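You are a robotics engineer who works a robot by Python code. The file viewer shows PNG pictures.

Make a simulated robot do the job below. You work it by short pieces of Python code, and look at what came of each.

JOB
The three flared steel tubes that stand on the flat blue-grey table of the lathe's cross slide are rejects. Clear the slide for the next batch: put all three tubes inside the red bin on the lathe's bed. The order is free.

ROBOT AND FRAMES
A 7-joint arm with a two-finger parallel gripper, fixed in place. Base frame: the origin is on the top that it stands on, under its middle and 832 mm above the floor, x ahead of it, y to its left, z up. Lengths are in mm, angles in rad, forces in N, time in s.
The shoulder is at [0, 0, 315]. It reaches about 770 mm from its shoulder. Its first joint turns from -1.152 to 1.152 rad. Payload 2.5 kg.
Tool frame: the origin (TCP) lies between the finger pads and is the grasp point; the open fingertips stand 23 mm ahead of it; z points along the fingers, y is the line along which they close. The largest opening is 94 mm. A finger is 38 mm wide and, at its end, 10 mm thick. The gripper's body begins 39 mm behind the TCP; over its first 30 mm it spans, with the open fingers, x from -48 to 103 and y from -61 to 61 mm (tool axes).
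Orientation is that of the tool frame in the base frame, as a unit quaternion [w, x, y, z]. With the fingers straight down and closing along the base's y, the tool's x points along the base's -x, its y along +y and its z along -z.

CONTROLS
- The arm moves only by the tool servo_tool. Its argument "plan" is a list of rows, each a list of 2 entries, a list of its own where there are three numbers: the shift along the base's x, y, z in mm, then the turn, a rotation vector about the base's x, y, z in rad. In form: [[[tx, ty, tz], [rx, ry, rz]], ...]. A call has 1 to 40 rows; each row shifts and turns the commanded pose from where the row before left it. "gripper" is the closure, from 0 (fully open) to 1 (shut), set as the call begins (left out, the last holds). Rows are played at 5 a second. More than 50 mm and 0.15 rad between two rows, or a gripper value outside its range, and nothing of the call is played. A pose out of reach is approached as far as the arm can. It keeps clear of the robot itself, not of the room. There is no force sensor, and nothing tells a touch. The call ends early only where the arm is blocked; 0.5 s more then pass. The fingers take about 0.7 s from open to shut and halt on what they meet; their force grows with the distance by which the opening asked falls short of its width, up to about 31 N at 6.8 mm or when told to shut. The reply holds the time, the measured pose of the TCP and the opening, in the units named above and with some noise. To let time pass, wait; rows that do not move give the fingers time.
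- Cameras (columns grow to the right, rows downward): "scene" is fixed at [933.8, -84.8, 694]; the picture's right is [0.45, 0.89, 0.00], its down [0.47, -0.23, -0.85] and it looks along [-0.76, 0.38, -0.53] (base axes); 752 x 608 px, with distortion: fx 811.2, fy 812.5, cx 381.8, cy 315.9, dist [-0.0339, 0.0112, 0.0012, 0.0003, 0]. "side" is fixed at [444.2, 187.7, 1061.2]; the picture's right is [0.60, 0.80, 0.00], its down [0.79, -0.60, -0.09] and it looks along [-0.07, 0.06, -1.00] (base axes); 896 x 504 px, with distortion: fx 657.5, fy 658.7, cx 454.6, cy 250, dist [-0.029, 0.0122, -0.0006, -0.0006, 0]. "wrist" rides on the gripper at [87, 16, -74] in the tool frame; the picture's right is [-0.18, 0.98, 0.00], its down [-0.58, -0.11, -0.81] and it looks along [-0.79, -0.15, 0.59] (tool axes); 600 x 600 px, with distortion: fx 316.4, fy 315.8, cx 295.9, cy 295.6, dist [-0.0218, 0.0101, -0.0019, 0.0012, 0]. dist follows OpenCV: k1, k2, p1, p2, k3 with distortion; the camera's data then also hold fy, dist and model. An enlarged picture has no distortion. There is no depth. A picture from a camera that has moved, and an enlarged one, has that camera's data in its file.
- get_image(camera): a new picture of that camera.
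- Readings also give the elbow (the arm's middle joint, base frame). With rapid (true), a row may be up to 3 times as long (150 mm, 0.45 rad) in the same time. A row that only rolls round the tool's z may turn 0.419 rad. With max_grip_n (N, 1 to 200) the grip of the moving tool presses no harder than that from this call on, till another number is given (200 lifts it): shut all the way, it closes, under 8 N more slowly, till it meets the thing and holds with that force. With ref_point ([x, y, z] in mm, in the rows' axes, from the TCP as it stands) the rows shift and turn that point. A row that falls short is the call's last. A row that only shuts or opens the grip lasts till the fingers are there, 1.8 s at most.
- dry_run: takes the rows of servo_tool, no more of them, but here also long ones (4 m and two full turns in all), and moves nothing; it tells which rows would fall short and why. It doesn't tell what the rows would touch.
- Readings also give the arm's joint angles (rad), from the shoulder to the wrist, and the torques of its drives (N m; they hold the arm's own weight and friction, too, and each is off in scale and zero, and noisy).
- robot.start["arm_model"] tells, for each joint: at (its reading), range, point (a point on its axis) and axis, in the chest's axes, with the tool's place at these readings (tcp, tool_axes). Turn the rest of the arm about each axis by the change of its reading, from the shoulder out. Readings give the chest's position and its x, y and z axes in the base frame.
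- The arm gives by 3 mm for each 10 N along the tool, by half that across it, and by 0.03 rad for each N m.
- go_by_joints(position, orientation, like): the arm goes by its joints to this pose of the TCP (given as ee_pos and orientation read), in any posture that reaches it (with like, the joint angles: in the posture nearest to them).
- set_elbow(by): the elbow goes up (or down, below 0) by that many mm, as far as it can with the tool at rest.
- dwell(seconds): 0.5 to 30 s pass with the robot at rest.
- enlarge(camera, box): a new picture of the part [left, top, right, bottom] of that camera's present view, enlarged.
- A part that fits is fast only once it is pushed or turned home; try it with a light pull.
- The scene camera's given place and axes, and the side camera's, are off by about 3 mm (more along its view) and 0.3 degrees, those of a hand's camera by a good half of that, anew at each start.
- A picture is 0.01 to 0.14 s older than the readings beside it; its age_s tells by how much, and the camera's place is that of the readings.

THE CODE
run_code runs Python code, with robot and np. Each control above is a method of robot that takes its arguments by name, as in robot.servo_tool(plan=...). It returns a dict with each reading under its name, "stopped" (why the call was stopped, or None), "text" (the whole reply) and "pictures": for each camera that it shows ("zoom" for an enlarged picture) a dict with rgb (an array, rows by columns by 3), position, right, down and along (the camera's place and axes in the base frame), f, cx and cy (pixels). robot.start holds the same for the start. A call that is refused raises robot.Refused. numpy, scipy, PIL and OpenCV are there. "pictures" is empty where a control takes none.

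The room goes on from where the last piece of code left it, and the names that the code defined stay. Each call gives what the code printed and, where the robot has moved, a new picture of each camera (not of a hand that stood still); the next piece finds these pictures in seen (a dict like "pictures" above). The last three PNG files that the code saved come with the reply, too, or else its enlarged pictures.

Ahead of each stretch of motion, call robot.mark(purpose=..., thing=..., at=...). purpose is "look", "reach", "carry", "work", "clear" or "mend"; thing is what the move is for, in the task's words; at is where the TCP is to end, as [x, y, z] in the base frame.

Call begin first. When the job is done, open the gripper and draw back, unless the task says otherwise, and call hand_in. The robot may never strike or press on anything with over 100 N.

Request:
begin()

```text
The code runs in /workdir/runs/start0.
clock: 0.0
ee_pos: [192.7, 244.3, 356.7]
orientation: [0.0, 0.0, 1.0, 0.0]
width: 93.9
joint angles: [-0.85, -0.014, 0.051, 1.97, 0.0, 1.183, 0.899]
joint torques: [-0.26, -5.46, 0.64, -4.79, -0.06, -0.01, -0.06]
elbow: [11.3, 18.4, 615.6]
chest position: [0.1, -0.3, 315.0]
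chest axes: [[1.0, 0.0002, 0.0], [-0.0002, 1.0, 0.0], [0.0, 0.0, 1.0]]
at 0 s; pictures: scene, wrist, side
```

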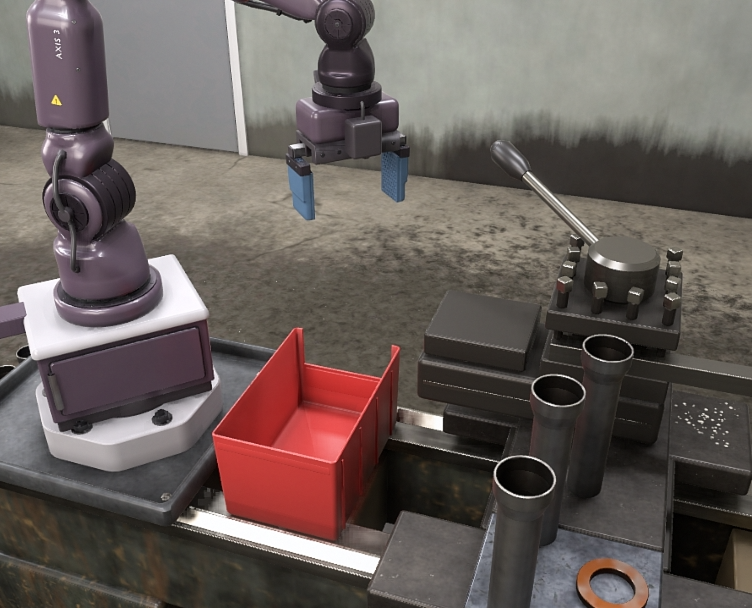

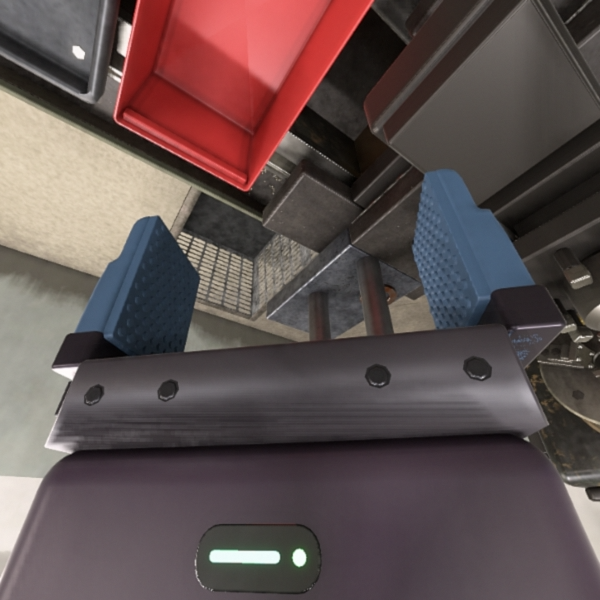

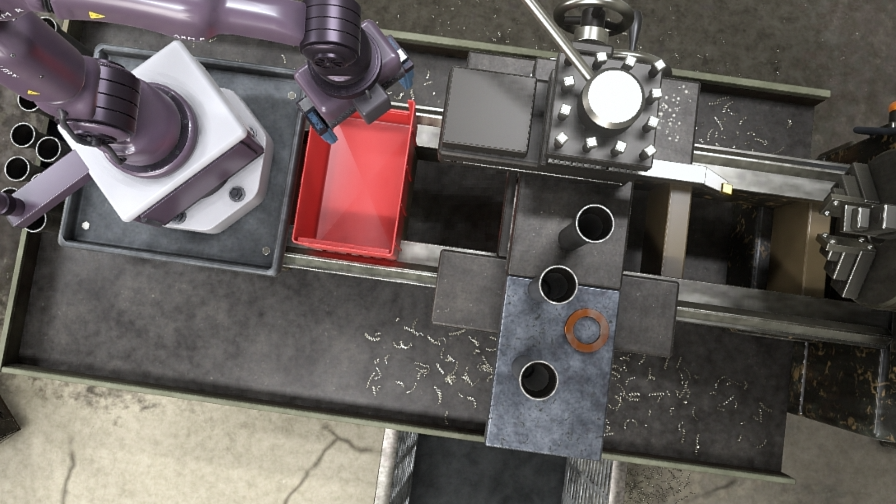

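```python
import numpy as np, cv2
from PIL import Image
s=robot.start
for k,v in s.items():
    if k not in('pictures',): print(k, v)
for c,p in s['pictures'].items():
    print(c,{k:(v if k!='rgb' else v.shape) for k,v in p.items()})
Z={}
def zoom(name,cam,box):
    r=robot.enlarge(camera=cam,box=box)
    p=r['pictures']['zoom']; Z[name]=p
    Image.fromarray(np.asarray(p['rgb']).astype(np.uint8)).save(name+'.png')
    print(name,{k:(v if k!='rgb' else v.shape) for k,v in p.items()})
    return p
zoom('sc_tubes','scene',[440,310,720,608])
zoom('sd_tubes','side',[470,180,670,430])
zoom('sd_bin','side',[270,80,450,280])
```

```text
stopped None
text clock: 0.0
ee_pos: [192.7, 244.3, 356.7]
orientation: [0.0, 0.0, 1.0, 0.0]
width: 93.9
joint angles: [-0.85, -0.014, 0.051, 1.97, 0.0, 1.183, 0.899]
joint torques: [-0.26, -5.46, 0.64, -4.79, -0.06, -0.01, -0.06]
elbow: [11.3, 18.4, 615.6]
chest position: [0.1, -0.3, 315.0]
chest axes: [[1.0, 0.0002, 0.0], [-0.0002, 1.0, 0.0], [0.0, 0.0, 1.0]]
clock 0.0
ee_pos [192.7, 244.3, 356.7]
orientation [0.0, 0.0, 1.0, 0.0]
width 93.9
joint angles [-0.85, -0.014, 0.051, 1.97, 0.0, 1.183, 0.899]
joint torques [-0.26, -5.46, 0.64, -4.79, -0.06, -0.01, -0.06]
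elbow [11.3, 18.4, 615.6]
chest position [0.1, -0.3, 315.0]
chest axes [[1.0, 0.0002, 0.0], [-0.0002, 1.0, 0.0], [0.0, 0.0, 1.0]]
arm_model {'at': [-0.84963, -0.01309, 0.04992, 1.971, 0.0007, 1.18368, 0.89919], 'range': [[-1.11701, 1.11701], [-1.46608, 2.05949], [-2.56563, 2.56563], [0.03491, 2.56563], [-2.86234, 2.86234], [-2.00713, 2.00713], [-3.00197, 3.00197]], 'point': [[0.0, 0.0, -115.0], [0.0, 0.0, 0.0], [-0.8, -0.9, 90.0], [14.4, 18.5, 300.4], [76.1, 96.2, 289.4], [193.6, 244.1, 212.4], [193.6, 244.1, 148.4]], 'axis': [[0.0, 0.0, -1.0], [-0.7511, 0.6602, 0.0], [-0.0087, -0.0099, 0.9999], [-0.7831, 0.6218, -0.0007], [0.576, 0.725, -0.3775], [-0.783, 0.6221, 0.0], [0.0, 0.0, -1.0]], 'slides': [False, False, False, False, False, False, False], 'tcp': [193.6, 244.1, 41.4], 'tool_axes': [[-1.0, -0.0002, 0.0], [-0.0002, 1.0, 0.0], [0.0, 0.0, -1.0]]}
scene {'position': array([933.8, -84.8, 694. ]), 'right': array([0.4468, 0.8947, 0.    ]), 'down': array([ 0.4705, -0.2349, -0.8506]), 'along': array([-0.761 ,  0.38  , -0.5259]), 'f': 811.2, 'cx': 381.8, 'cy': 315.9, 'fy': 812.5, 'dist': array([-0.0339,  0.0112,  0.0012,  0.0003,  0.    ]), 'model': 'radial', 'age_s': 0.077, 'rgb': (608, 752, 3)}
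wrist {'position': array([106.7, 260.7, 430.7]), 'right': array([1.819e-01, 9.833e-01, 3.000e-04]), 'down': array([ 0.5807, -0.1077,  0.8069]), 'along': array([ 0.7935, -0.1466, -0.5906]), 'f': 316.4, 'cx': 295.9, 'cy': 295.6, 'fy': 315.8, 'dist': array([-0.0218,  0.0101, -0.0019,  0.0012,  0.    ]), 'model': 'radial', 'age_s': 0.042, 'rgb': (600, 600, 3)}
side {'position': array([ 444.2,  187.7, 1061.2]), 'right': array([0.6029, 0.7978, 0.    ]), 'down': array([ 0.7944, -0.6003, -0.0921]), 'along': array([-0.0735,  0.0555, -0.9957]), 'f': 657.5, 'cx': 454.6, 'cy': 250.0, 'fy': 658.7, 'dist': array([-0.029 ,  0.0122, -0.0006, -0.0006,  0.    ]), 'model': 'radial', 'age_s': 0.101, 'rgb': (504, 896, 3)}
sc_tubes {'position': array([933.8, -84.8, 694. ]), 'right': array([0.4468, 0.8947, 0.    ]), 'down': array([ 0.4705, -0.2349, -0.8506]), 'along': array([-0.761 ,  0.38  , -0.5259]), 'f': 1638.1, 'cx': -27.1, 'cy': 12.2, 'age_s': 0.077, 'rgb': (605, 752, 3)}
sd_tubes {'position': array([ 444.2,  187.7, 1061.2]), 'right': array([0.6029, 0.7978, 0.    ]), 'down': array([ 0.7944, -0.6003, -0.0921]), 'along': array([-0.0735,  0.0555, -0.9957]), 'f': 1325.2, 'cx': 214.0, 'cy': 141.2, 'age_s': 0.101, 'rgb': (506, 896, 3)}
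sd_bin {'position': array([ 444.2,  187.7, 1061.2]), 'right': array([0.6029, 0.7978, 0.    ]), 'down': array([ 0.7944, -0.6003, -0.0921]), 'along': array([-0.0735,  0.0555, -0.9957]), 'f': 1660.0, 'cx': 687.3, 'cy': 429.7, 'age_s': 0.101, 'rgb': (506, 896, 3)}
at 0 s; pictures: sc_tubes.png, sd_tubes.png, sd_bin.png
```

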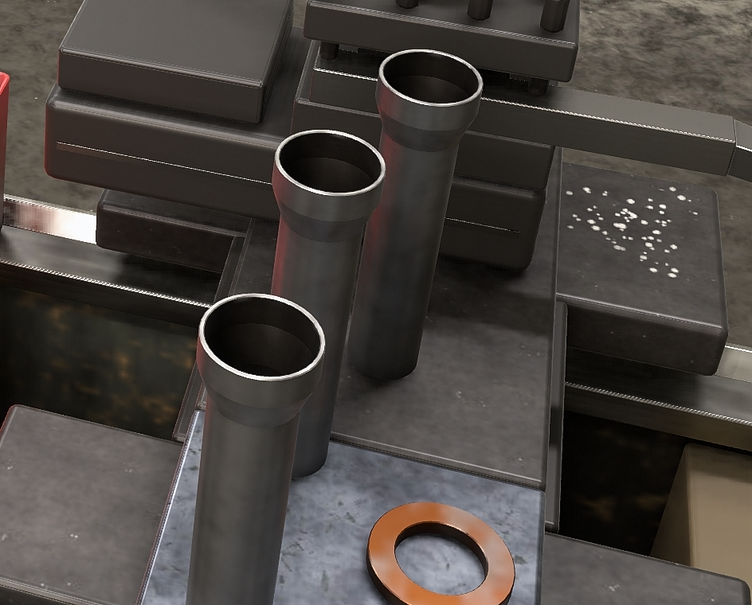

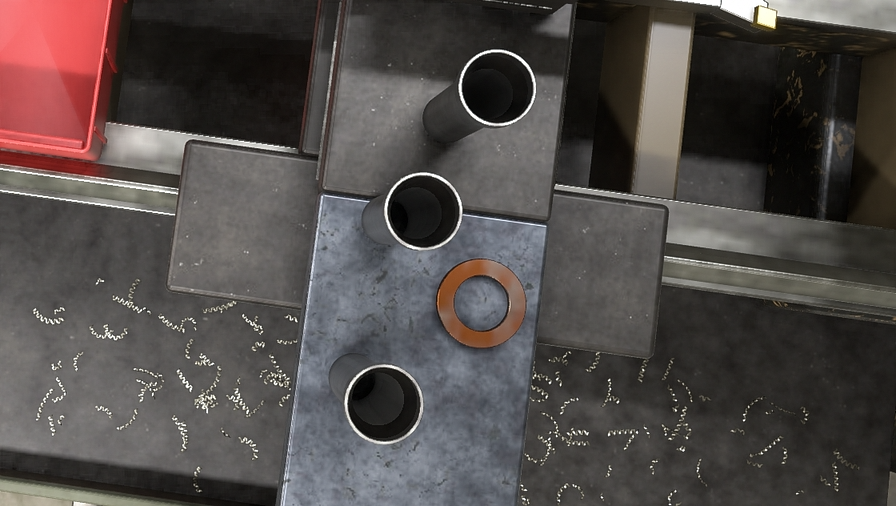

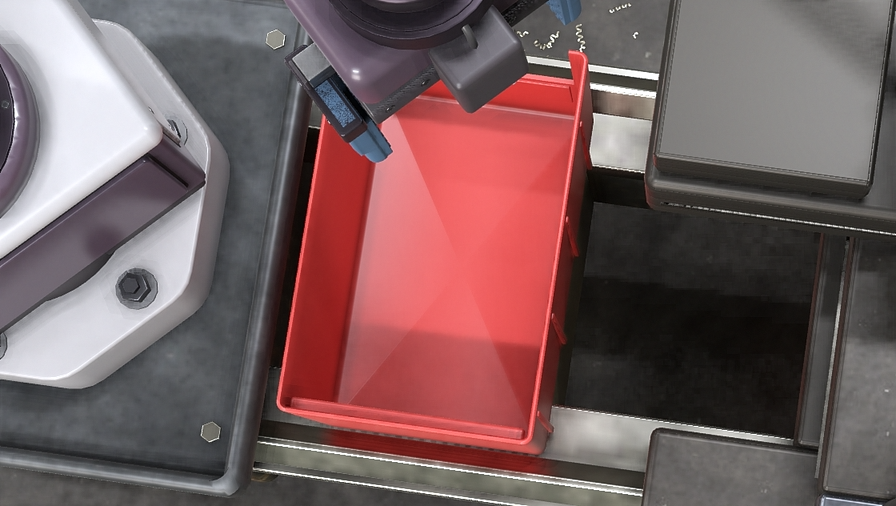

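```python
def ray(p,u,v):
    if 'dist' in p and p.get('dist') is not None:
        K=np.array([[p['f'],0,p['cx']],[0,p.get('fy',p['f']),p['cy']],[0,0,1]])
        x,y=cv2.undistortPoints(np.array([[[u,v]]],float),K,np.array(p['dist']))[0,0]
    else:
        x=(u-p['cx'])/p['f']; y=(v-p['cy'])/p['f']
    d=np.array(p['along'])+x*np.array(p['right'])+y*np.array(p['down'])
    return np.array(p['position'],float), d/np.linalg.norm(d)
def proj(p,X):
    X=np.atleast_2d(X)-p['position']
    c=np.stack([X@p['right'],X@p['down'],X@p['along']],1)
    if 'dist' in p and p.get('dist') is not None:
        K=np.array([[p['f'],0,p['cx']],[0,p.get('fy',p['f']),p['cy']],[0,0,1]])
        return cv2.projectPoints(c,np.zeros(3),np.zeros(3),K,np.array(p['dist']))[0][:,0]
    return np.stack([p['cx']+p['f']*c[:,0]/c[:,2],p['cy']+p['f']*c[:,1]/c[:,2]],1)
def tri(*rs):
    A=np.zeros((3,3));b=np.zeros(3)
    for o,d in rs:
        M=np.eye(3)-np.outer(d,d);A+=M;b+=M@o
    X=np.linalg.solve(A,b)
    return X,[np.linalg.norm(np.cross(X-o,d)) for o,d in rs]
def atz(p,u,v,z):
    o,d=ray(p,u,v); return o+d*(z-o[2])/d[2]
for a,b in [((430,77),(497,88)),((329,162),(423,211)),((262,337),(384,404))]:
    print(tri(ray(Z['sc_tubes'],*a),ray(Z['sd_tubes'],*b)))
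print('ring',tri(ray(Z['sc_tubes'],441,556),ray(Z['sd_tubes'],481,303)))
print('blue corner',tri(ray(Z['sc_tubes'],544,491),ray(Z['sd_tubes'],547,225)),tri(ray(Z['sc_tubes'],196,410),ray(Z['sd_tubes'],321,195)))
zoom('sc_bin','scene',[190,310,430,560])
zoom('sd_post','side',[420,0,740,200])
zoom('sc_post','scene',[400,120,752,420])
```

```text
(array([462.98466697, 387.81831761, 267.56902276]), [np.float64(0.16118824948857646), np.float64(0.16118824948848656)])
(array([494.53380945, 306.5204351 , 266.86138804]), [np.float64(0.03584286144592384), np.float64(0.035842861446032256)])
(array([570.7803945 , 218.11867724, 265.80833167]), [np.float64(0.01962091787340224), np.float64(0.019620917873458203)])
ring (array([582.90051749, 324.57826739,  99.98158543]), [np.float64(0.5200527420067035), np.float64(0.5200527420065194)])
blue corner (array([569.0698035 , 399.73025977,  90.74264435]), [np.float64(0.963286128994886), np.float64(0.9632861289949229)]) (array([451.62823476, 280.75563616,  91.44301437]), [np.float64(0.40908103915538424), np.float64(0.4090810391554045)])
sc_bin {'position': array([933.8, -84.8, 694. ]), 'right': array([0.4468, 0.8947, 0.    ]), 'down': array([ 0.4705, -0.2349, -0.8506]), 'along': array([-0.761 ,  0.38  , -0.5259]), 'f': 1960.5, 'cx': 550.4, 'cy': 14.2, 'age_s': 0.077, 'rgb': (605, 752, 3)}
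sd_post {'position': array([ 444.2,  187.7, 1061.2]), 'right': array([0.6029, 0.7978, 0.    ]), 'down': array([ 0.7944, -0.6003, -0.0921]), 'along': array([-0.0735,  0.0555, -0.9957]), 'f': 1649.1, 'cx': 130.2, 'cy': 630.8, 'age_s': 0.101, 'rgb': (506, 896, 3)}
sc_post {'position': array([933.8, -84.8, 694. ]), 'right': array([0.4468, 0.8947, 0.    ]), 'down': array([ 0.4705, -0.2349, -0.8506]), 'along': array([-0.761 ,  0.38  , -0.5259]), 'f': 1626.2, 'cx': -16.6, 'cy': 396.0, 'age_s': 0.077, 'rgb': (605, 752, 3)}
at 0 s; pictures: sc_bin.png, sd_post.png, sc_post.png
```

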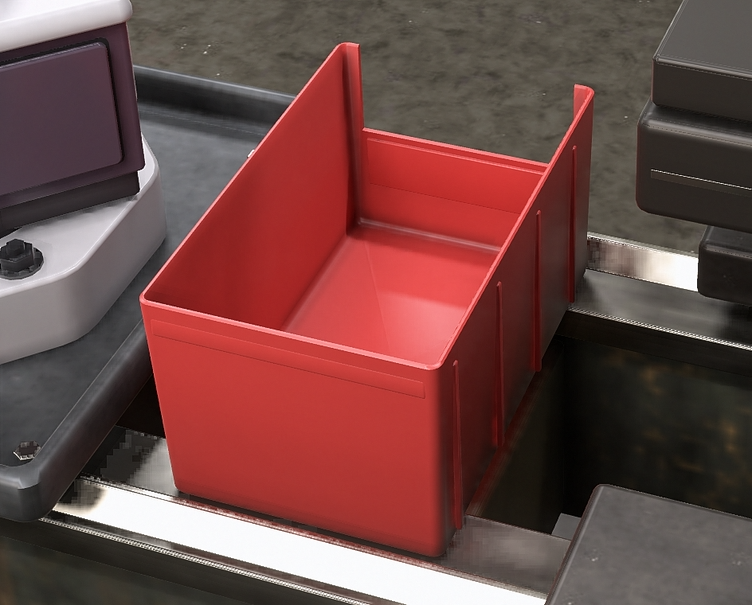

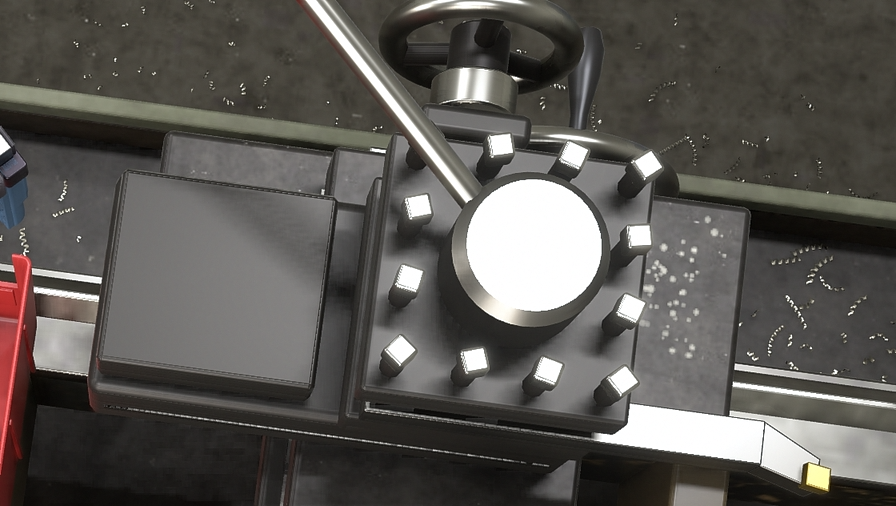

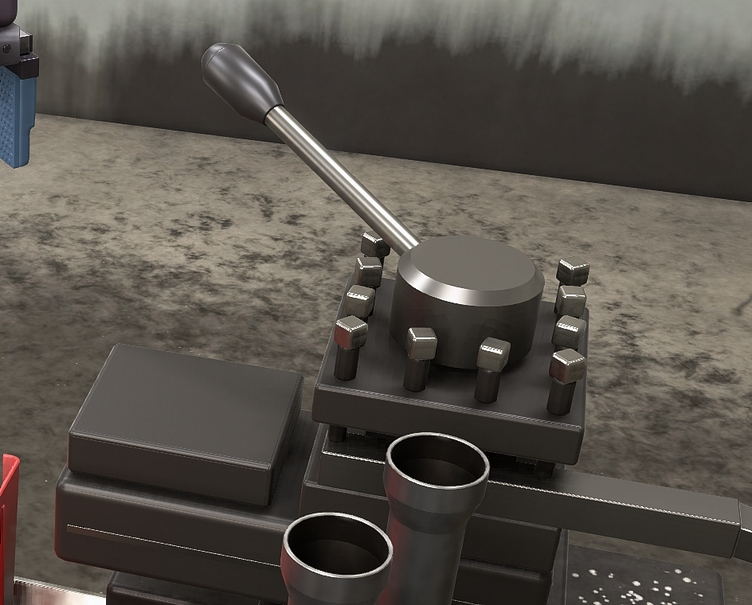

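```python
np.set_printoptions(precision=1,suppress=True)
def T(n,ca,a,cb,b):
    X,e=tri(ray(Z[ca],*a),ray(Z[cb],*b)); print(n,X,np.round(e,1)); return X
b1=T('rim near-left','sc_bin',(141,298),'sd_bin',(277,408))
b2=T('rim near-right','sc_bin',(440,368),'sd_bin',(533,448))
b3=T('rim far-right','sc_bin',(592,88),'sd_bin',(587,54))
b4=T('lip far-right end','sc_bin',(575,85),'sd_bin',(570,52))
print('far-left rim',atz(Z['sc_bin'],343,43,b1[2]))
T('foot near right','sc_bin',(442,556),'sd_bin',(545,452))
for z in (-10,0,5,10,15,20,25,30):
    print(z,'floor far left',atz(Z['sc_bin'],357,225,z),'side near-left',atz(Z['sd_bin'],337,400,z),'far', atz(Z['sd_bin'],385,110,z),atz(Z['sd_bin'],575,120,z), 'foot',atz(Z['sc_bin'],178,492,z),atz(Z['sc_bin'],442,556,z))
T('post top','sc_post',(470,263),'sd_post',(533,244))
T('bolt fl','sc_post',(351,326),'sd_post',(399,352))
T('bolt fr','sc_post',(568,359),'sd_post',(622,381))
T('plate fl','sc_post',(314,393),'sd_post',(362,390))
T('plate fr','sc_post',(584,429),'sd_post',(627,424))
T('box fl','sc_post',(70,433),'sd_post',(101,358))
T('box fr','sc_post',(271,467),'sd_post',(311,386))
T('box bl','sc_post',(115,345),'sd_post',(126,171))
T('toolbar','sc_post',(741,500),'sd_post',(761,462))
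print('dia',76/1325.2*np.dot(np.array([494.5,306.5,266.9])-Z['sd_tubes']['position'],Z['sd_tubes']['along']))
zoom('t1s','side',[500,345,580,410]);zoom('t2s','side',[520,255,600,320]);zoom('t3s','side',[550,195,630,260])
```

```text
rim near-left [220.4  59.3 105.2] [0.3 0.3]
rim near-right [328.5 163.3 107.5] [0.2 0.2]
rim far-right [159.8 327.5 105.2] [0.7 0.7]
lip far-right end [152.8 320.5 105.2] [0.4 0.4]
far-left rim [ 57.5 223.5 105.2]
foot near right [319.9 164.5 -18.8] [0.6 0.6]
-10 floor far left [ 73.4 219.1 -10. ] side near-left [212.6  77.7 -10. ] far [ 75.9 216.  -10. ] [156.8 312.  -10. ] foot [231.7  61.9 -10. ] [327.2 160.9 -10. ]
0 floor far left [ 85.7 214.8   0. ] side near-left [214.7  78.7   0. ] far [ 79.3 215.7   0. ] [159.5 310.8   0. ] foot [241.7  59.8   0. ] [335.8 157.4   0. ]
5 floor far left [ 91.8 212.6   5. ] side near-left [215.8  79.2   5. ] far [ 81.  215.6   5. ] [160.9 310.2   5. ] foot [246.7  58.8   5. ] [340.1 155.7   5. ]
10 floor far left [ 97.9 210.4  10. ] side near-left [216.9  79.7  10. ] far [ 82.7 215.5  10. ] [162.2 309.7  10. ] foot [251.7  57.7  10. ] [344.4 153.9  10. ]
15 floor far left [104.  208.3  15. ] side near-left [218.   80.2  15. ] far [ 84.4 215.3  15. ] [163.5 309.1  15. ] foot [256.7  56.7  15. ] [348.8 152.2  15. ]
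20 floor far left [110.1 206.1  20. ] side near-left [219.1  80.7  20. ] far [ 86.2 215.2  20. ] [164.9 308.5  20. ] foot [261.6  55.7  20. ] [353.1 150.5  20. ]
25 floor far left [116.2 204.   25. ] side near-left [220.1  81.3  25. ] far [ 87.9 215.1  25. ] [166.2 307.9  25. ] foot [266.6  54.6  25. ] [357.4 148.7  25. ]
30 floor far left [122.3 201.8  30. ] side near-left [221.2  81.8  30. ] far [ 89.6 214.9  30. ] [167.6 307.3  30. ] foot [271.6  53.6  30. ] [361.7 147.   30. ]
post top [356.  494.1 297.9] [0.1 0.1]
bolt fl [357.  417.  279.2] [0.4 0.4]
bolt fr [433.2 494.1 279. ] [0.2 0.2]
plate fl [356.5 399.8 242.7] [0.7 0.7]
plate fr [451.5 494.9 247.4] [0.4 0.4]
box fl [250.2 313.4 180.7] [0.7 0.7]
box fr [332.  395.6 181.7] [0. 0.]
box bl [175.1 387.5 181.7] [0.5 0.5]
toolbar [509.5 547.4 223.6] [1.4 1.4]
dia 45.52320054331422
t1s {'position': array([ 444.2,  187.7, 1061.2]), 'right': array([0.6, 0.8, 0. ]), 'down': array([ 0.8, -0.6, -0.1]), 'along': array([-0.1,  0.1, -1. ]), 'f': 5091.3, 'cx': -215.3, 'cy': -735.1, 'age_s': 0.101, 'rgb': (506, 896, 3)}
t2s {'position': array([ 444.2,  187.7, 1061.2]), 'right': array([0.6, 0.8, 0. ]), 'down': array([ 0.8, -0.6, -0.1]), 'along': array([-0.1,  0.1, -1. ]), 'f': 5110.6, 'cx': -372.7, 'cy': -39.2, 'age_s': 0.101, 'rgb': (506, 896, 3)}
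t3s {'position': array([ 444.2,  187.7, 1061.2]), 'right': array([0.6, 0.8, 0. ]), 'down': array([ 0.8, -0.6, -0.1]), 'along': array([-0.1,  0.1, -1. ]), 'f': 5110.6, 'cx': -606.6, 'cy': 427.3, 'age_s': 0.101, 'rgb': (506, 896, 3)}
at 0 s; pictures: t1s.png, t2s.png, t3s.png
```

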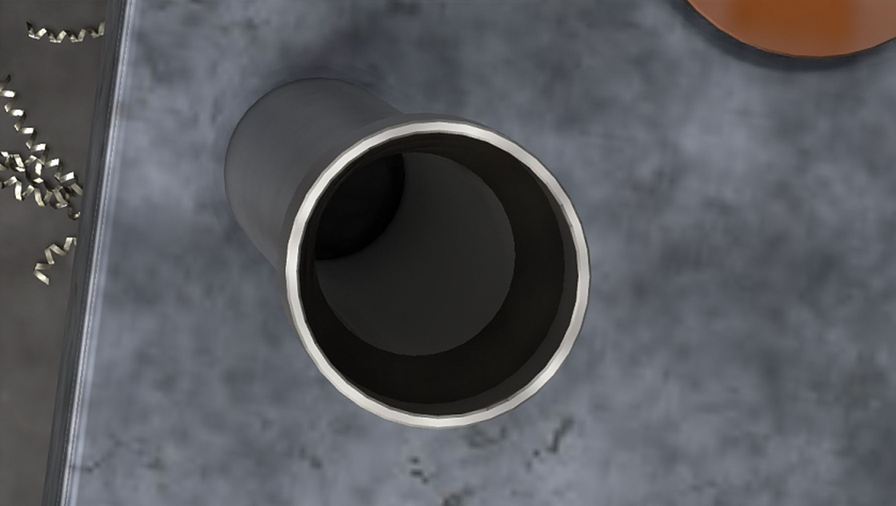

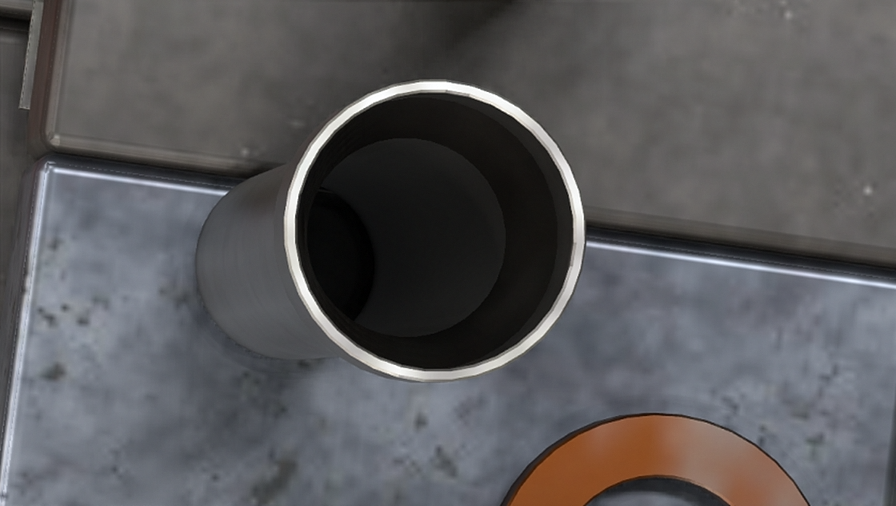

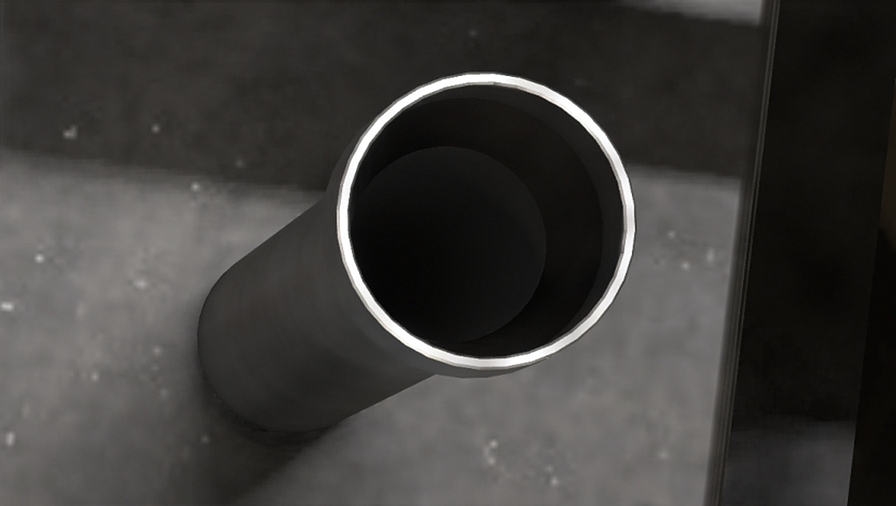

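```python
zoom('sc_grip','scene',[250,0,450,230])
zoom('sd_grip','side',[260,0,440,150])
zoom('sc_t2','scene',[500,330,660,560])
for n in ('sc_grip','sd_grip'):
    print(n,proj(Z[n],[[106.7,260.7,430.7],[192.7,244.3,356.7],[192.7-103,244.3,356.7+69],[192.7+48,244.3,356.7+39]]))
```

```text
sc_grip {'position': array([933.8, -84.8, 694. ]), 'right': array([0.4, 0.9, 0. ]), 'down': array([ 0.5, -0.2, -0.9]), 'along': array([-0.8,  0.4, -0.5]), 'f': 2117.9, 'cx': 459.6, 'cy': 829.3, 'age_s': 0.077, 'rgb': (605, 752, 3)}
sd_grip {'position': array([ 444.2,  187.7, 1061.2]), 'right': array([0.6, 0.8, 0. ]), 'down': array([ 0.8, -0.6, -0.1]), 'along': array([-0.1,  0.1, -1. ]), 'f': 2203.0, 'cx': 800.0, 'cy': 840.1, 'age_s': 0.101, 'rgb': (506, 896, 3)}
sc_t2 {'position': array([933.8, -84.8, 694. ]), 'right': array([0.4, 0.9, 0. ]), 'down': array([ 0.5, -0.2, -0.9]), 'along': array([-0.8,  0.4, -0.5]), 'f': 2126.5, 'cx': -145.7, 'cy': -36.7, 'age_s': 0.077, 'rgb': (605, 752, 3)}
sc_grip [[317.3 249.1]
 [369.9 489.3]
 [266.8 255.3]
 [419.7 437.6]]
sd_grip [[312.7 -11.6]
 [475.6 325.6]
 [239.  -15.4]
 [549.1 405.3]]
at 0 s; pictures: sc_grip.png, sd_grip.png, sc_t2.png
```

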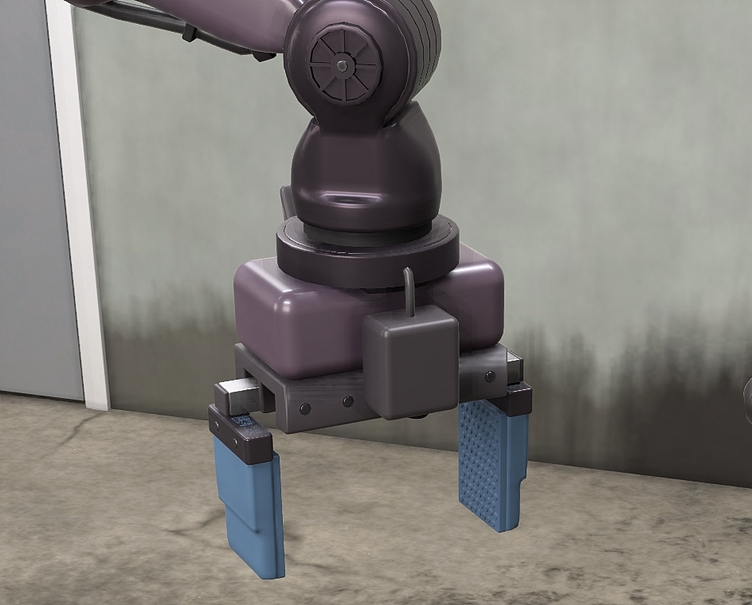

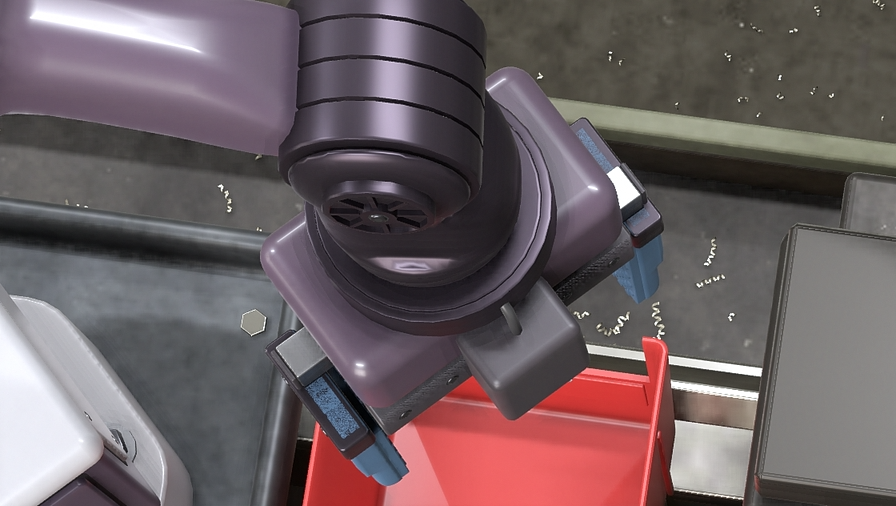

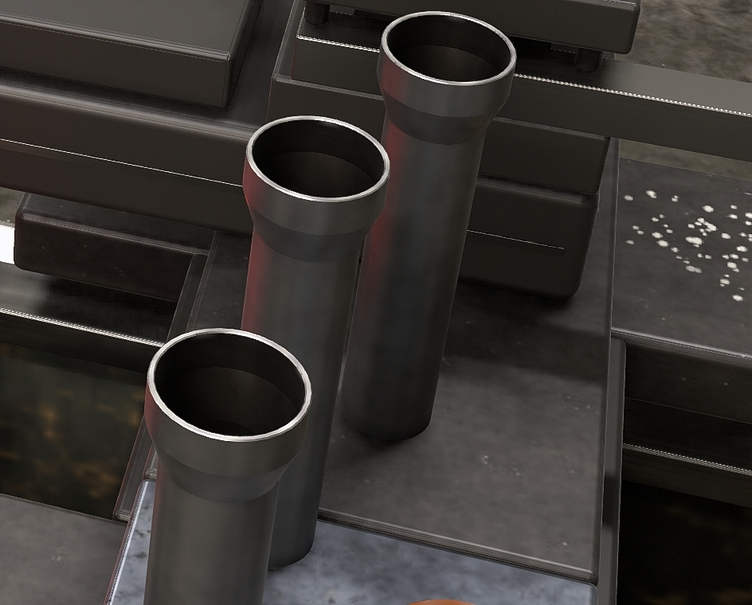

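```python
tcp0=np.array([192.7,244.3,356.7])
def onx(p,u,v,x):
    o,d=ray(p,u,v); return o+d*(x-o[0])/d[0]
def ony(p,u,v,y):
    o,d=ray(p,u,v); return o+d*(y-o[1])/d[1]
for n,a,b in [('body FL top',(283,293),(360,369)),('body FR top',(497,267),(600,190)),('body BL top',(241,265),(270,252)),('rail FL bot',(287,432),(388,432)),('box FL bot',(388,418),(513,419)),('box FR bot',(458,405),(587,370)),('fingerL tip',(275,578),(393,485)),('fingerR tip',(510,531),(650,301)),('carrierL',(250,443),(348,452))]:
    X,e=tri(ray(Z['sc_grip'],*a),ray(Z['sd_grip'],*b)); print(n,X-tcp0,np.round(e,1))
# tube profile overlay
def circle(c,r,n=60):
    t=np.linspace(0,2*np.pi,n); return np.array(c)+r*np.stack([np.cos(t),np.sin(t),0*t],1)
def draw(img,p,P,col):
    q=proj(p,P); cv2.polylines(img,[np.round(q*8).astype(np.int32)],False,col,1,cv2.LINE_AA,3)
tubes={'T1':np.array([570.8,218.1,265.8]),'T2':np.array([494.5,306.5,266.9]),'T3':np.array([463.0,387.8,267.6])}
img=np.ascontiguousarray(Z['sc_t2']['rgb']).astype(np.uint8).copy()
for k,c in tubes.items():
    for d,r in [(0,23.2),(19,23.2),(35,18.3),(175,18.3)]:
        draw(img,Z['sc_t2'],circle(c-[0,0,d],r),(0,255,0))
Image.fromarray(img).save('ov.png')
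img=np.ascontiguousarray(Z['t1s']['rgb']).astype(np.uint8).copy()
for d,r in [(0,23.2),(19,23.2),(35,18.3),(175,18.3)]:
    draw(img,Z['t1s'],circle(tubes['T1']-[0,0,d],r),(0,255,0))
Image.fromarray(img).save('ov2.png')
img=np.ascontiguousarray(Z['t3s']['rgb']).astype(np.uint8).copy()
for d,r in [(0,23.2),(19,23.2),(35,18.3),(175,18.3)]:
    draw(img,Z['t3s'],circle(tubes['T3']-[0,0,d],r),(0,255,0))
Image.fromarray(img).save('ov3.png')
```

```text
body FL top [ 23.4 -42.4  94.1] [1.2 1.2]
body FR top [22.4 45.3 91.8] [0.6 0.6]
body BL top [-20.1 -42.3  92.8] [0.8 0.8]
rail FL bot [ 25.4 -45.   41.2] [0.3 0.3]
box FL bot [ 47.6 -12.5  48.8] [0.4 0.4]
box FR bot [49.6 15.1 50.1] [0.4 0.4]
fingerL tip [ 20.7 -52.3 -20.2] [0.8 0.8]
fingerR tip [ 21.3  53.8 -20.6] [0. 0.]
carrierL [ 21.8 -58.7  37.9] [0.5 0.5]
at 0 s; pictures: ov.png, ov2.png, ov3.png
```

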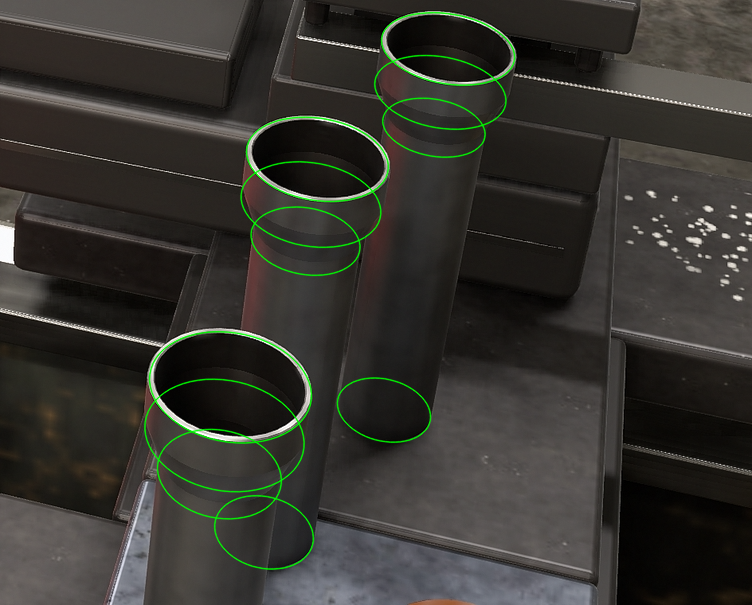

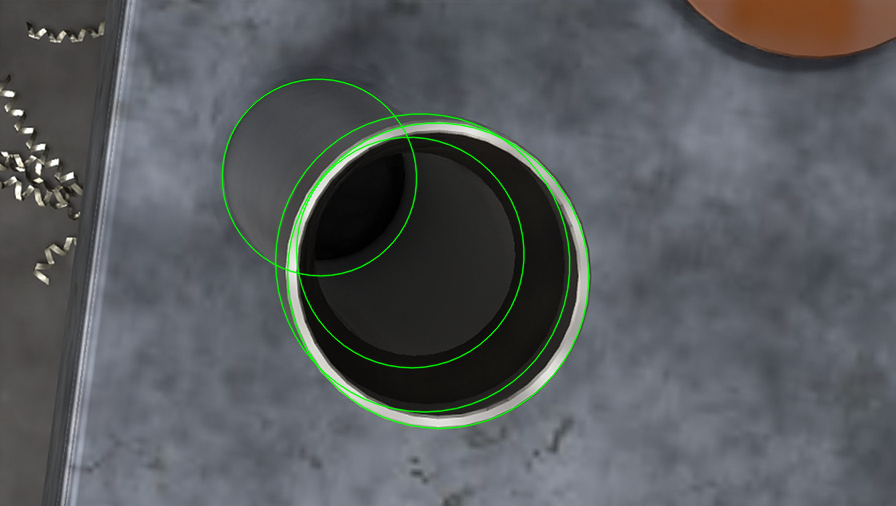

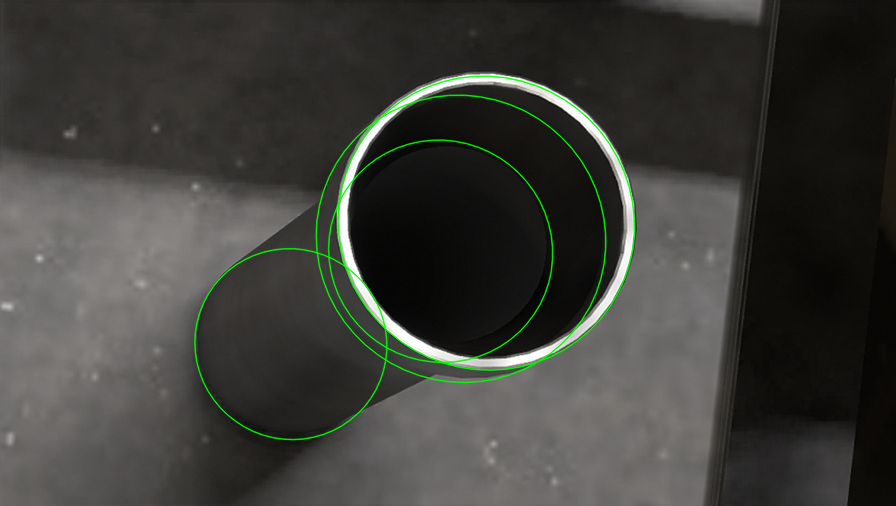

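```python
zoom('wr_bin','wrist',[100,0,380,210])
zoom('sd_bin2','side',[285,170,425,270])
zoom('sc_bin2','scene',[250,315,410,470])
```

```text
wr_bin {'position': array([106.7, 260.7, 430.7]), 'right': array([0.2, 1. , 0. ]), 'down': array([ 0.6, -0.1,  0.8]), 'along': array([ 0.8, -0.1, -0.6]), 'f': 671.6, 'cx': 420.7, 'cy': 663.6, 'age_s': 0.042, 'rgb': (600, 600, 3)}
sd_bin2 {'position': array([ 444.2,  187.7, 1061.2]), 'right': array([0.6, 0.8, 0. ]), 'down': array([ 0.8, -0.6, -0.1]), 'along': array([-0.1,  0.1, -1. ]), 'f': 3322.8, 'cx': 952.1, 'cy': 404.1, 'age_s': 0.101, 'rgb': (506, 896, 3)}
sc_bin2 {'position': array([933.8, -84.8, 694. ]), 'right': array([0.4, 0.9, 0. ]), 'down': array([ 0.5, -0.2, -0.9]), 'along': array([-0.8,  0.4, -0.5]), 'f': 3168.8, 'cx': 578.7, 'cy': 3.6, 'age_s': 0.077, 'rgb': (605, 752, 3)}
at 0 s; pictures: wr_bin.png, sd_bin2.png, sc_bin2.png
```

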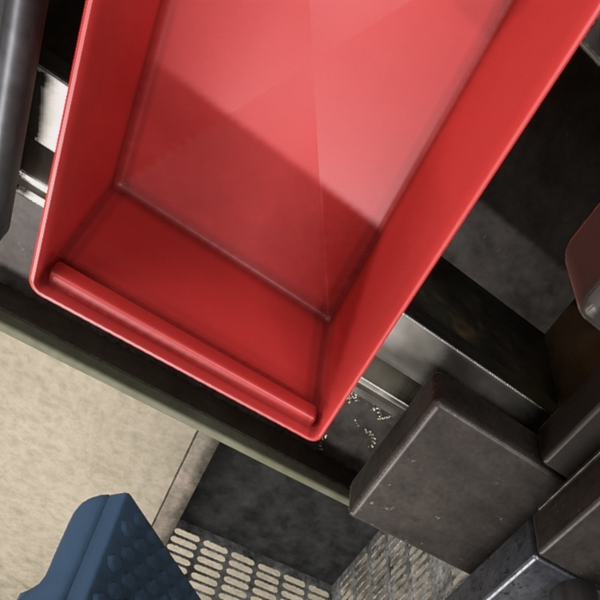

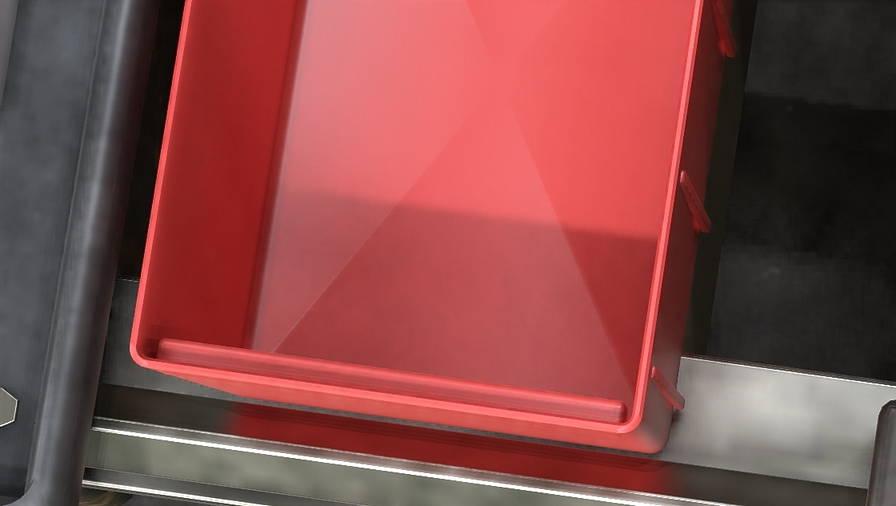

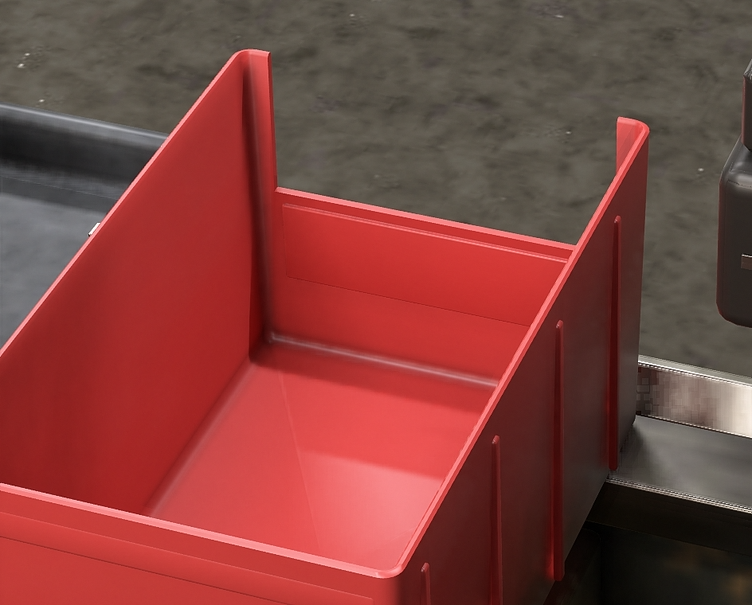

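```python
def ab(X): X=np.asarray(X,float); return np.stack([(X[...,0]+X[...,1])/2**.5,(X[...,1]-X[...,0])/2**.5,X[...,2]],-1)
def xy(A): A=np.asarray(A,float); return np.stack([(A[...,0]-A[...,1])/2**.5,(A[...,0]+A[...,1])/2**.5,A[...,2]],-1)
for n,c1,p1,c2,p2 in [('X centre','wr_bin',(312,55),'sd_bin2',(500,78)),('rim NL','wr_bin',(31,286),'sd_bin2',(132,361)),('rim NR','wr_bin',(319,441),'sd_bin2',(641,433)),('ledge L','wr_bin',(58,263),'sd_bin2',(161,340)),('ledge R','wr_bin',(316,408),'sd_bin2',(624,403))]:
    X,e=tri(ray(Z[c1],*p1),ray(Z[c2],*p2)); print(n,ab(X),np.round(e,1))
for z in (-20,-16,-12,-8):
    print(z,'wr NL',ab(atz(Z['wr_bin'],120,186,z)),'wr NR',ab(atz(Z['wr_bin'],329,319,z)),'sd left',ab(atz(Z['sd_bin2'],250,340,z)),ab(atz(Z['sd_bin2'],297,10,z)),'sc FL',ab(atz(Z['sc_bin2'],268,338,z)),'sc left',ab(atz(Z['sc_bin2'],150,510,z)),'sc far',ab(atz(Z['sc_bin2'],495,384,z)),'sd far',ab(atz(Z['sd_bin'],572,117,z)),ab(atz(Z['sd_bin'],430,97,z)))
print('rim',ab(b1),ab(b2),ab(b3),ab(atz(Z['sc_bin2'],243,51,105.5)))
print('foot',ab(T('f','sc_bin',(440,557),'sd_bin2',(664,452))))
for z in (50,55,60): print('lip',ab(atz(Z['sc_bin2'],572,246,z)),ab(atz(Z['sd_bin'],570,80,z)))
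print('knob', [ab(atz(Z['sc_post'],228,68,z)) for z in (340,370,400)], [ab(atz(s['pictures']['side'],527,0,z)) for z in (320,340,360)])
print('wing',ab(T('w','sc_bin',(598,486),'sd_bin',(653,430))))
r=robot.dry_run(plan=[[[10,0,0],[0,0,0.1]]]); print(r)
```

```text
X centre [268.9   2.9 -17.5] [2.1 2.1]
rim NL [ 196.6 -114.3  106.4] [1.6 1.6]
rim NR [ 345.5 -114.9  103.8] [1.3 1.3]
ledge L [ 201.3 -105.9   92. ] [0.6 0.6]
ledge R [ 337.6 -106.    89.9] [1.5 1.5]
-20 wr NL [ 202.  -112.6  -20. ] wr NR [ 337.5 -112.   -20. ] sd left [202.4 -93.1 -20. ] [200.6  17.4 -20. ] sc FL [200.4 118.4 -20. ] sc left [200.   17.9 -20. ] sc far [288.3 119.4 -20. ] sd far [328.2 114.2 -20. ] [232.5 114.6 -20. ]
-16 wr NL [ 202.5 -110.6  -16. ] wr NR [ 336.9 -110.   -16. ] sd left [203.3 -93.5 -16. ] [201.5  16.6 -16. ] sc FL [202.7 113.7 -16. ] sc left [202.2  13.8 -16. ] sc far [290.  114.7 -16. ] sd far [328.6 113.1 -16. ] [233.2 113.5 -16. ]
-12 wr NL [ 203.  -108.7  -12. ] wr NR [ 336.2 -108.1  -12. ] sd left [204.2 -93.8 -12. ] [202.4  15.9 -12. ] sc FL [204.9 109.  -12. ] sc left [204.5   9.7 -12. ] sc far [291.8 110.  -12. ] sd far [329. 112. -12.] [234.  112.4 -12. ]
-8 wr NL [ 203.5 -106.7   -8. ] wr NR [ 335.5 -106.1   -8. ] sd left [205.2 -94.1  -8. ] [203.3  15.2  -8. ] sc FL [207.1 104.3  -8. ] sc left [206.7   5.5  -8. ] sc far [293.5 105.3  -8. ] sd far [329.5 110.9  -8. ] [234.8 111.3  -8. ]
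rim [ 197.8 -113.9  105.2] [ 347.8 -116.8  107.5] [344.5 118.6 105.2] [198.9 116.4 105.5]
f [320.2 163.2 -18.5] [0.4 0.4]
foot [ 341.8 -111.1  -18.5]
lip [318.5 116.6  50. ] [331.2 118.2  50. ]
lip [320.6 110.1  55. ] [331.8 116.7  55. ]
lip [322.8 103.6  60. ] [332.3 115.2  60. ]
knob [array([440.2, 233.9, 340. ]), array([453.7, 153. , 370. ]), array([467.3,  72.2, 400. ])] [array([481.2, 190.6, 320. ]), array([480.3, 180.6, 340. ]), array([479.4, 170.6, 360. ])]
w [355.6 228.2  30.9] [0.3 0.3]
wing [412.8 -90.   30.9]
{'stopped': None, 'text': 'every row is in reach', 'every row is in reach': '', 'pictures': {}}
at 0 s; pictures: scene, wrist, side
```

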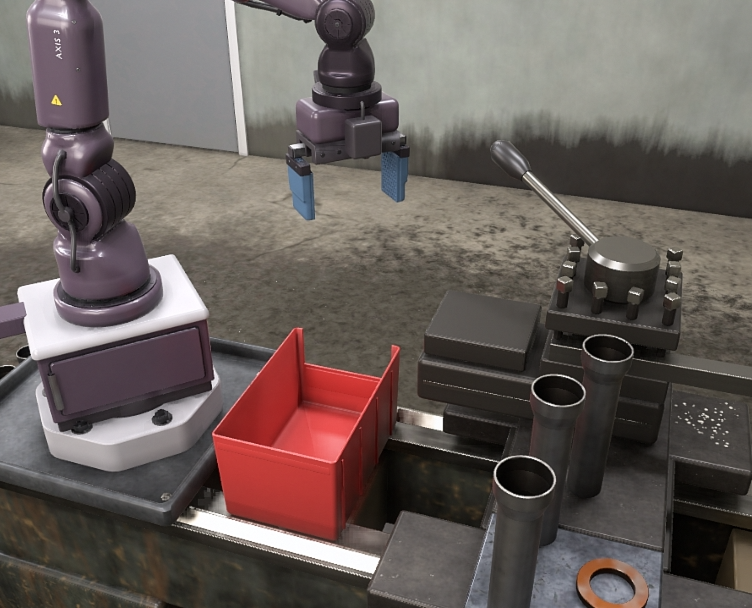

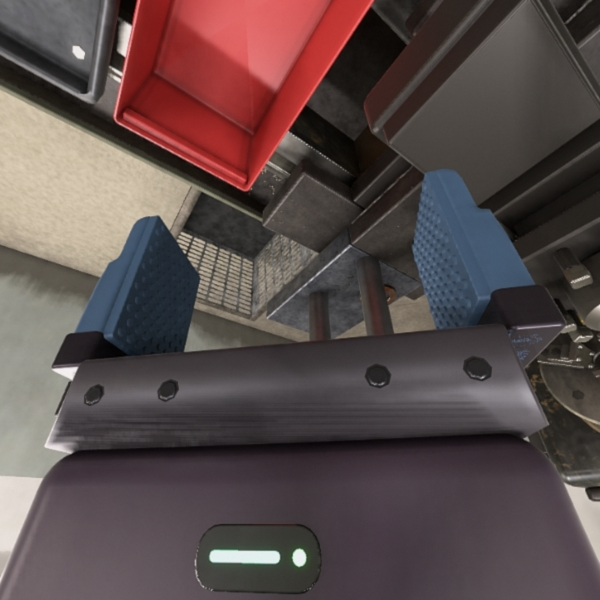

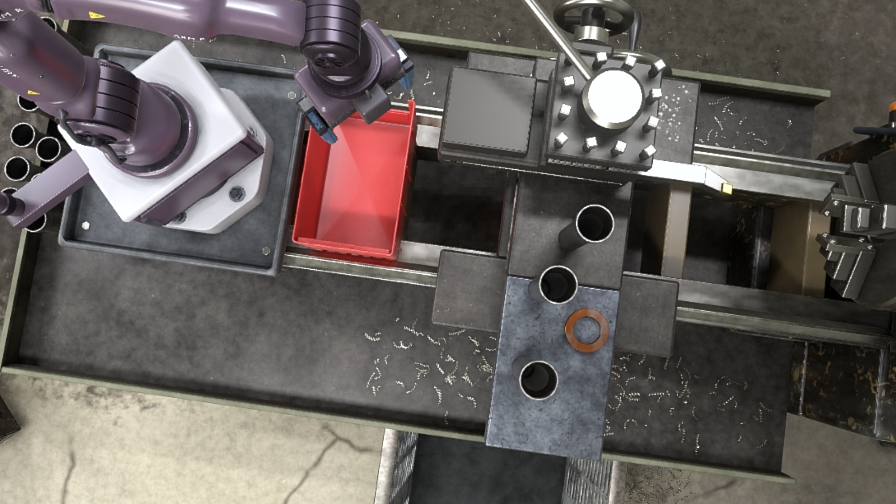

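```python
from scipy.spatial.transform import Rotation as Rot
from scipy.interpolate import PchipInterpolator, CubicSpline
D=np.pi/180
R0=np.array([[0,0,1],[0,1,0],[-1,0,0]],float)
def pose(k):
    az,r,z,pit,rol=k
    R=Rot.from_euler('z',az*D).as_matrix()@Rot.from_euler('y',pit*D).as_matrix()@R0@Rot.from_euler('z',rol*D).as_matrix()
    return np.array([r*np.cos(az*D),r*np.sin(az*D),z]),R
def q2R(q): return Rot.from_quat([q[1],q[2],q[3],q[0]]).as_matrix()
def path(keys,vl=40.,va=0.13,ease=True,nmin=2):
    keys=np.array(keys,float)
    P=[pose(k) for k in keys]
    dl=[max(np.linalg.norm(P[i+1][0]-P[i][0])/vl,np.linalg.norm(Rot.from_matrix(P[i+1][1]@P[i][1].T).as_rotvec())/va,1e-3) for i in range(len(P)-1)]
    t=np.r_[0,np.cumsum(dl)]
    f=PchipInterpolator(t,keys,axis=0)
    tt=np.linspace(0,t[-1],400); PP=[pose(k) for k in f(tt)]
    c=np.r_[0,np.cumsum([max(np.linalg.norm(PP[i+1][0]-PP[i][0])/vl,np.linalg.norm(Rot.from_matrix(PP[i+1][1]@PP[i][1].T).as_rotvec())/va) for i in range(399)])]
    n=max(nmin,int(np.ceil(c[-1]))+(2 if ease else 0))
    w=np.ones(n)
    if ease and n>=4: w[0]=0.4;w[1]=0.8;w[-1]=0.3;w[-2]=0.65
    sN=np.r_[0,np.cumsum(w)]/w.sum()*c[-1]
    return [pose(f(np.interp(x,c,tt))) for x in sN]
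def rows(PP,start=None):
    PP=list(PP)
    if start is not None: PP[0]=start
    return [[(PP[i+1][0]-PP[i][0]).tolist(),Rot.from_matrix(PP[i+1][1]@PP[i][1].T).as_rotvec().tolist()] for i in range(len(PP)-1)]
def boxpts(x0,x1,y0,y1,z0,z1,st=6):
    g=[np.linspace(a,b,max(2,int(abs(b-a)/st)+1)) for a,b in((x0,x1),(y0,y1),(z0,z1))]
    G=np.stack(np.meshgrid(*g,indexing='ij'),-1); m=np.ones(G.shape[:3],bool); m[1:-1,1:-1,1:-1]=False
    return G[m]
def hand(w):
    H={}
    H['fing']=np.vstack([boxpts(-19,19,sg*w/2,sg*(w/2+10),0,23,4) for sg in(1,-1)]+[boxpts(-20,20,sg*w/2,sg*(w/2+14),-39,0,4) for sg in(1,-1)])
    H['body']=np.vstack([boxpts(-27,27,-49,49,-97,-39),boxpts(-49,-25,-16,16,-86,-47)])
    H['cam']=np.vstack([boxpts(25,103,-8,40,-69,-45),boxpts(25,118,-8,40,-105,-62)])
    t=np.linspace(0,2*np.pi,24)
    H['wrist']=np.vstack([np.stack([40*np.cos(t),40*np.sin(t),0*t+z],1) for z in np.arange(-210,-96,10)])
    return H
def tubepts(dg,fwd,al=0):
    t=np.linspace(0,2*np.pi,24); L=[]
    for d in np.r_[0,6,13,20,np.linspace(28,175,22)]:
        r=np.interp(d,[0,13,28,175],[23.5,23.5,18,18])
        L.append(np.stack([0*t+d-dg,r*np.cos(t),fwd+r*np.sin(t)],1))
    P=np.vstack(L); c,s_=np.cos(al*D),np.sin(al*D)
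    return np.stack([P[:,0]*c-P[:,2]*s_,P[:,1],P[:,0]*s_+P[:,2]*c],1)
OB={'slide':(517,686,-420,60,-20,91.5),'guide':(503,700,-130,60,-20,65),'wing':(412,520,-205,-88,-20,32),'compound':(388,680,36,165,30,160),'cbox':(397,516,43,152,150,183),'post':(520,680,24,175,150,248),'bolts':(535,668,35,165,240,300),'bar':(530,800,22,55,195,226),'knob':(435,560,110,210,290,385),'ring':(607,677,-218,-148,91,101),'pedestal':(-130,130,-130,130,-10,130),'tray':(-150,182,-170,170,-30,22),
 'binL':(196,201.5,-116,118,-19,106),'binR':(339.5,347,-116,118,-19,106),'binN':(196,347,-116,-110,-19,106),'ledge':(200,340,-116,-105,82,94),'binF':(196,347,113,118,-19,55),'binF1':(196,209,113,118,-19,106),'binF2':(333,347,113,118,-19,106),'floor':(196,347,-116,118,-22,-16)}
def sdbox(A,b):
    lo=np.array(b[0::2]);hi=np.array(b[1::2]); q=np.maximum(lo-A,A-hi)
    return np.linalg.norm(np.maximum(q,0),axis=1)+np.minimum(q.max(1),0)
def sdtube(X,c):
    d=c[2]-X[:,2]; r=np.interp(d,[0,13,28,175],[23.5,23.5,18,18]); q=np.stack([np.linalg.norm(X[:,:2]-c[:2],axis=1)-r,-d],1)
    return np.linalg.norm(np.maximum(q,0),axis=1)+np.minimum(q.max(1),0)
def clear(PP,w,stand,held=None,thr=25,sub=3):
    H=hand(w)
    if held is not None: H['tube']=held
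    res={}
    for i in range(len(PP)-1):
        rv=Rot.from_matrix(PP[i+1][1]@PP[i][1].T).as_rotvec()
        for f in np.arange(1,sub+1)/sub:
            p=PP[i][0]*(1-f)+PP[i+1][0]*f; R=Rot.from_rotvec(rv*f).as_matrix()@PP[i][1]
            for hn,h in H.items():
                X=h@R.T+p; A=ab(X)
                for on,o in OB.items():
                    d=sdbox(A,o).min()
                    if d<res.get((hn,on),(thr,))[0]: res[(hn,on)]=(round(d,1),round(i+f,1))
                for on in stand:
                    d=sdtube(X,tubes[on]).min()
                    if d<res.get((hn,on),(thr,))[0]: res[(hn,on)]=(round(d,1),round(i+f,1))
    for k,v in sorted(res.items(),key=lambda kv:kv[1]): print('  ',k,float(v[0]),'row',float(v[1]))
def polar(c): return np.arctan2(c[1],c[0])/D,np.hypot(c[0],c[1])
AL=2.; ZG=210.; FW=9.
az1,r1=polar(tubes['T1']); az0,r0=polar(tcp0)
k0=[az0,r0,356.7,90,az0]
print(pose(k0))
pre1=[az1,r1-FW-62,ZG+2,AL,0]; g1=[az1,r1-FW,ZG,AL,0]
P1=path([k0,[34,385,305,52,22],[23,465,235,13,2],pre1])
print(len(P1)); clear(P1,94,['T1','T2','T3'],thr=40)
print('in'); P1b=path([pre1,g1],vl=25); clear(P1b,70,['T1','T2','T3'])
def placekey(a,b,zax,lean,dg):
    # tube axis point at the grip: (a,b,zax); lean>0: fingers point outward
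    X=xy([a,b,zax]); az,r=polar(X); pit=90-lean
    rt=r-FW*np.cos(pit*D); zt=zax+FW*np.sin(pit*D)
    return [az,rt,zt,pit,-90+(az-45)]
pk=placekey(295,38,7.5,12,56); print(pk); p,R=pose(pk); print(ab(p),np.round(ab(R.T),3).tolist())
```

```text
(array([192.7, 244.3, 356.7]), array([[-1., -0.,  0.],
       [ 0.,  1.,  0.],
       [-0.,  0., -1.]]))
17
   ('cam', 'binR') 19.2 row 13.7
   ('cam', 'binN') 19.2 row 13.7
   ('cam', 'ledge') 32.8 row 13.7
   ('fing', 'T2') 35.3 row 15.7
in
   ('cam', 'slide') 11.7 row 5.0
   ('fing', 'T1') 17.0 row 3.3
[np.float64(52.34005371105311), np.float64(295.56618315202456), np.float64(16.30332840660425), 78, np.float64(-82.65994628894688)]
[293.1  37.8  16.3] [[0.003, -1.0, -0.027], [-0.979, 0.003, -0.206], [0.206, 0.027, -0.978]]
at 0 s; pictures: none, as the robot has not moved
```

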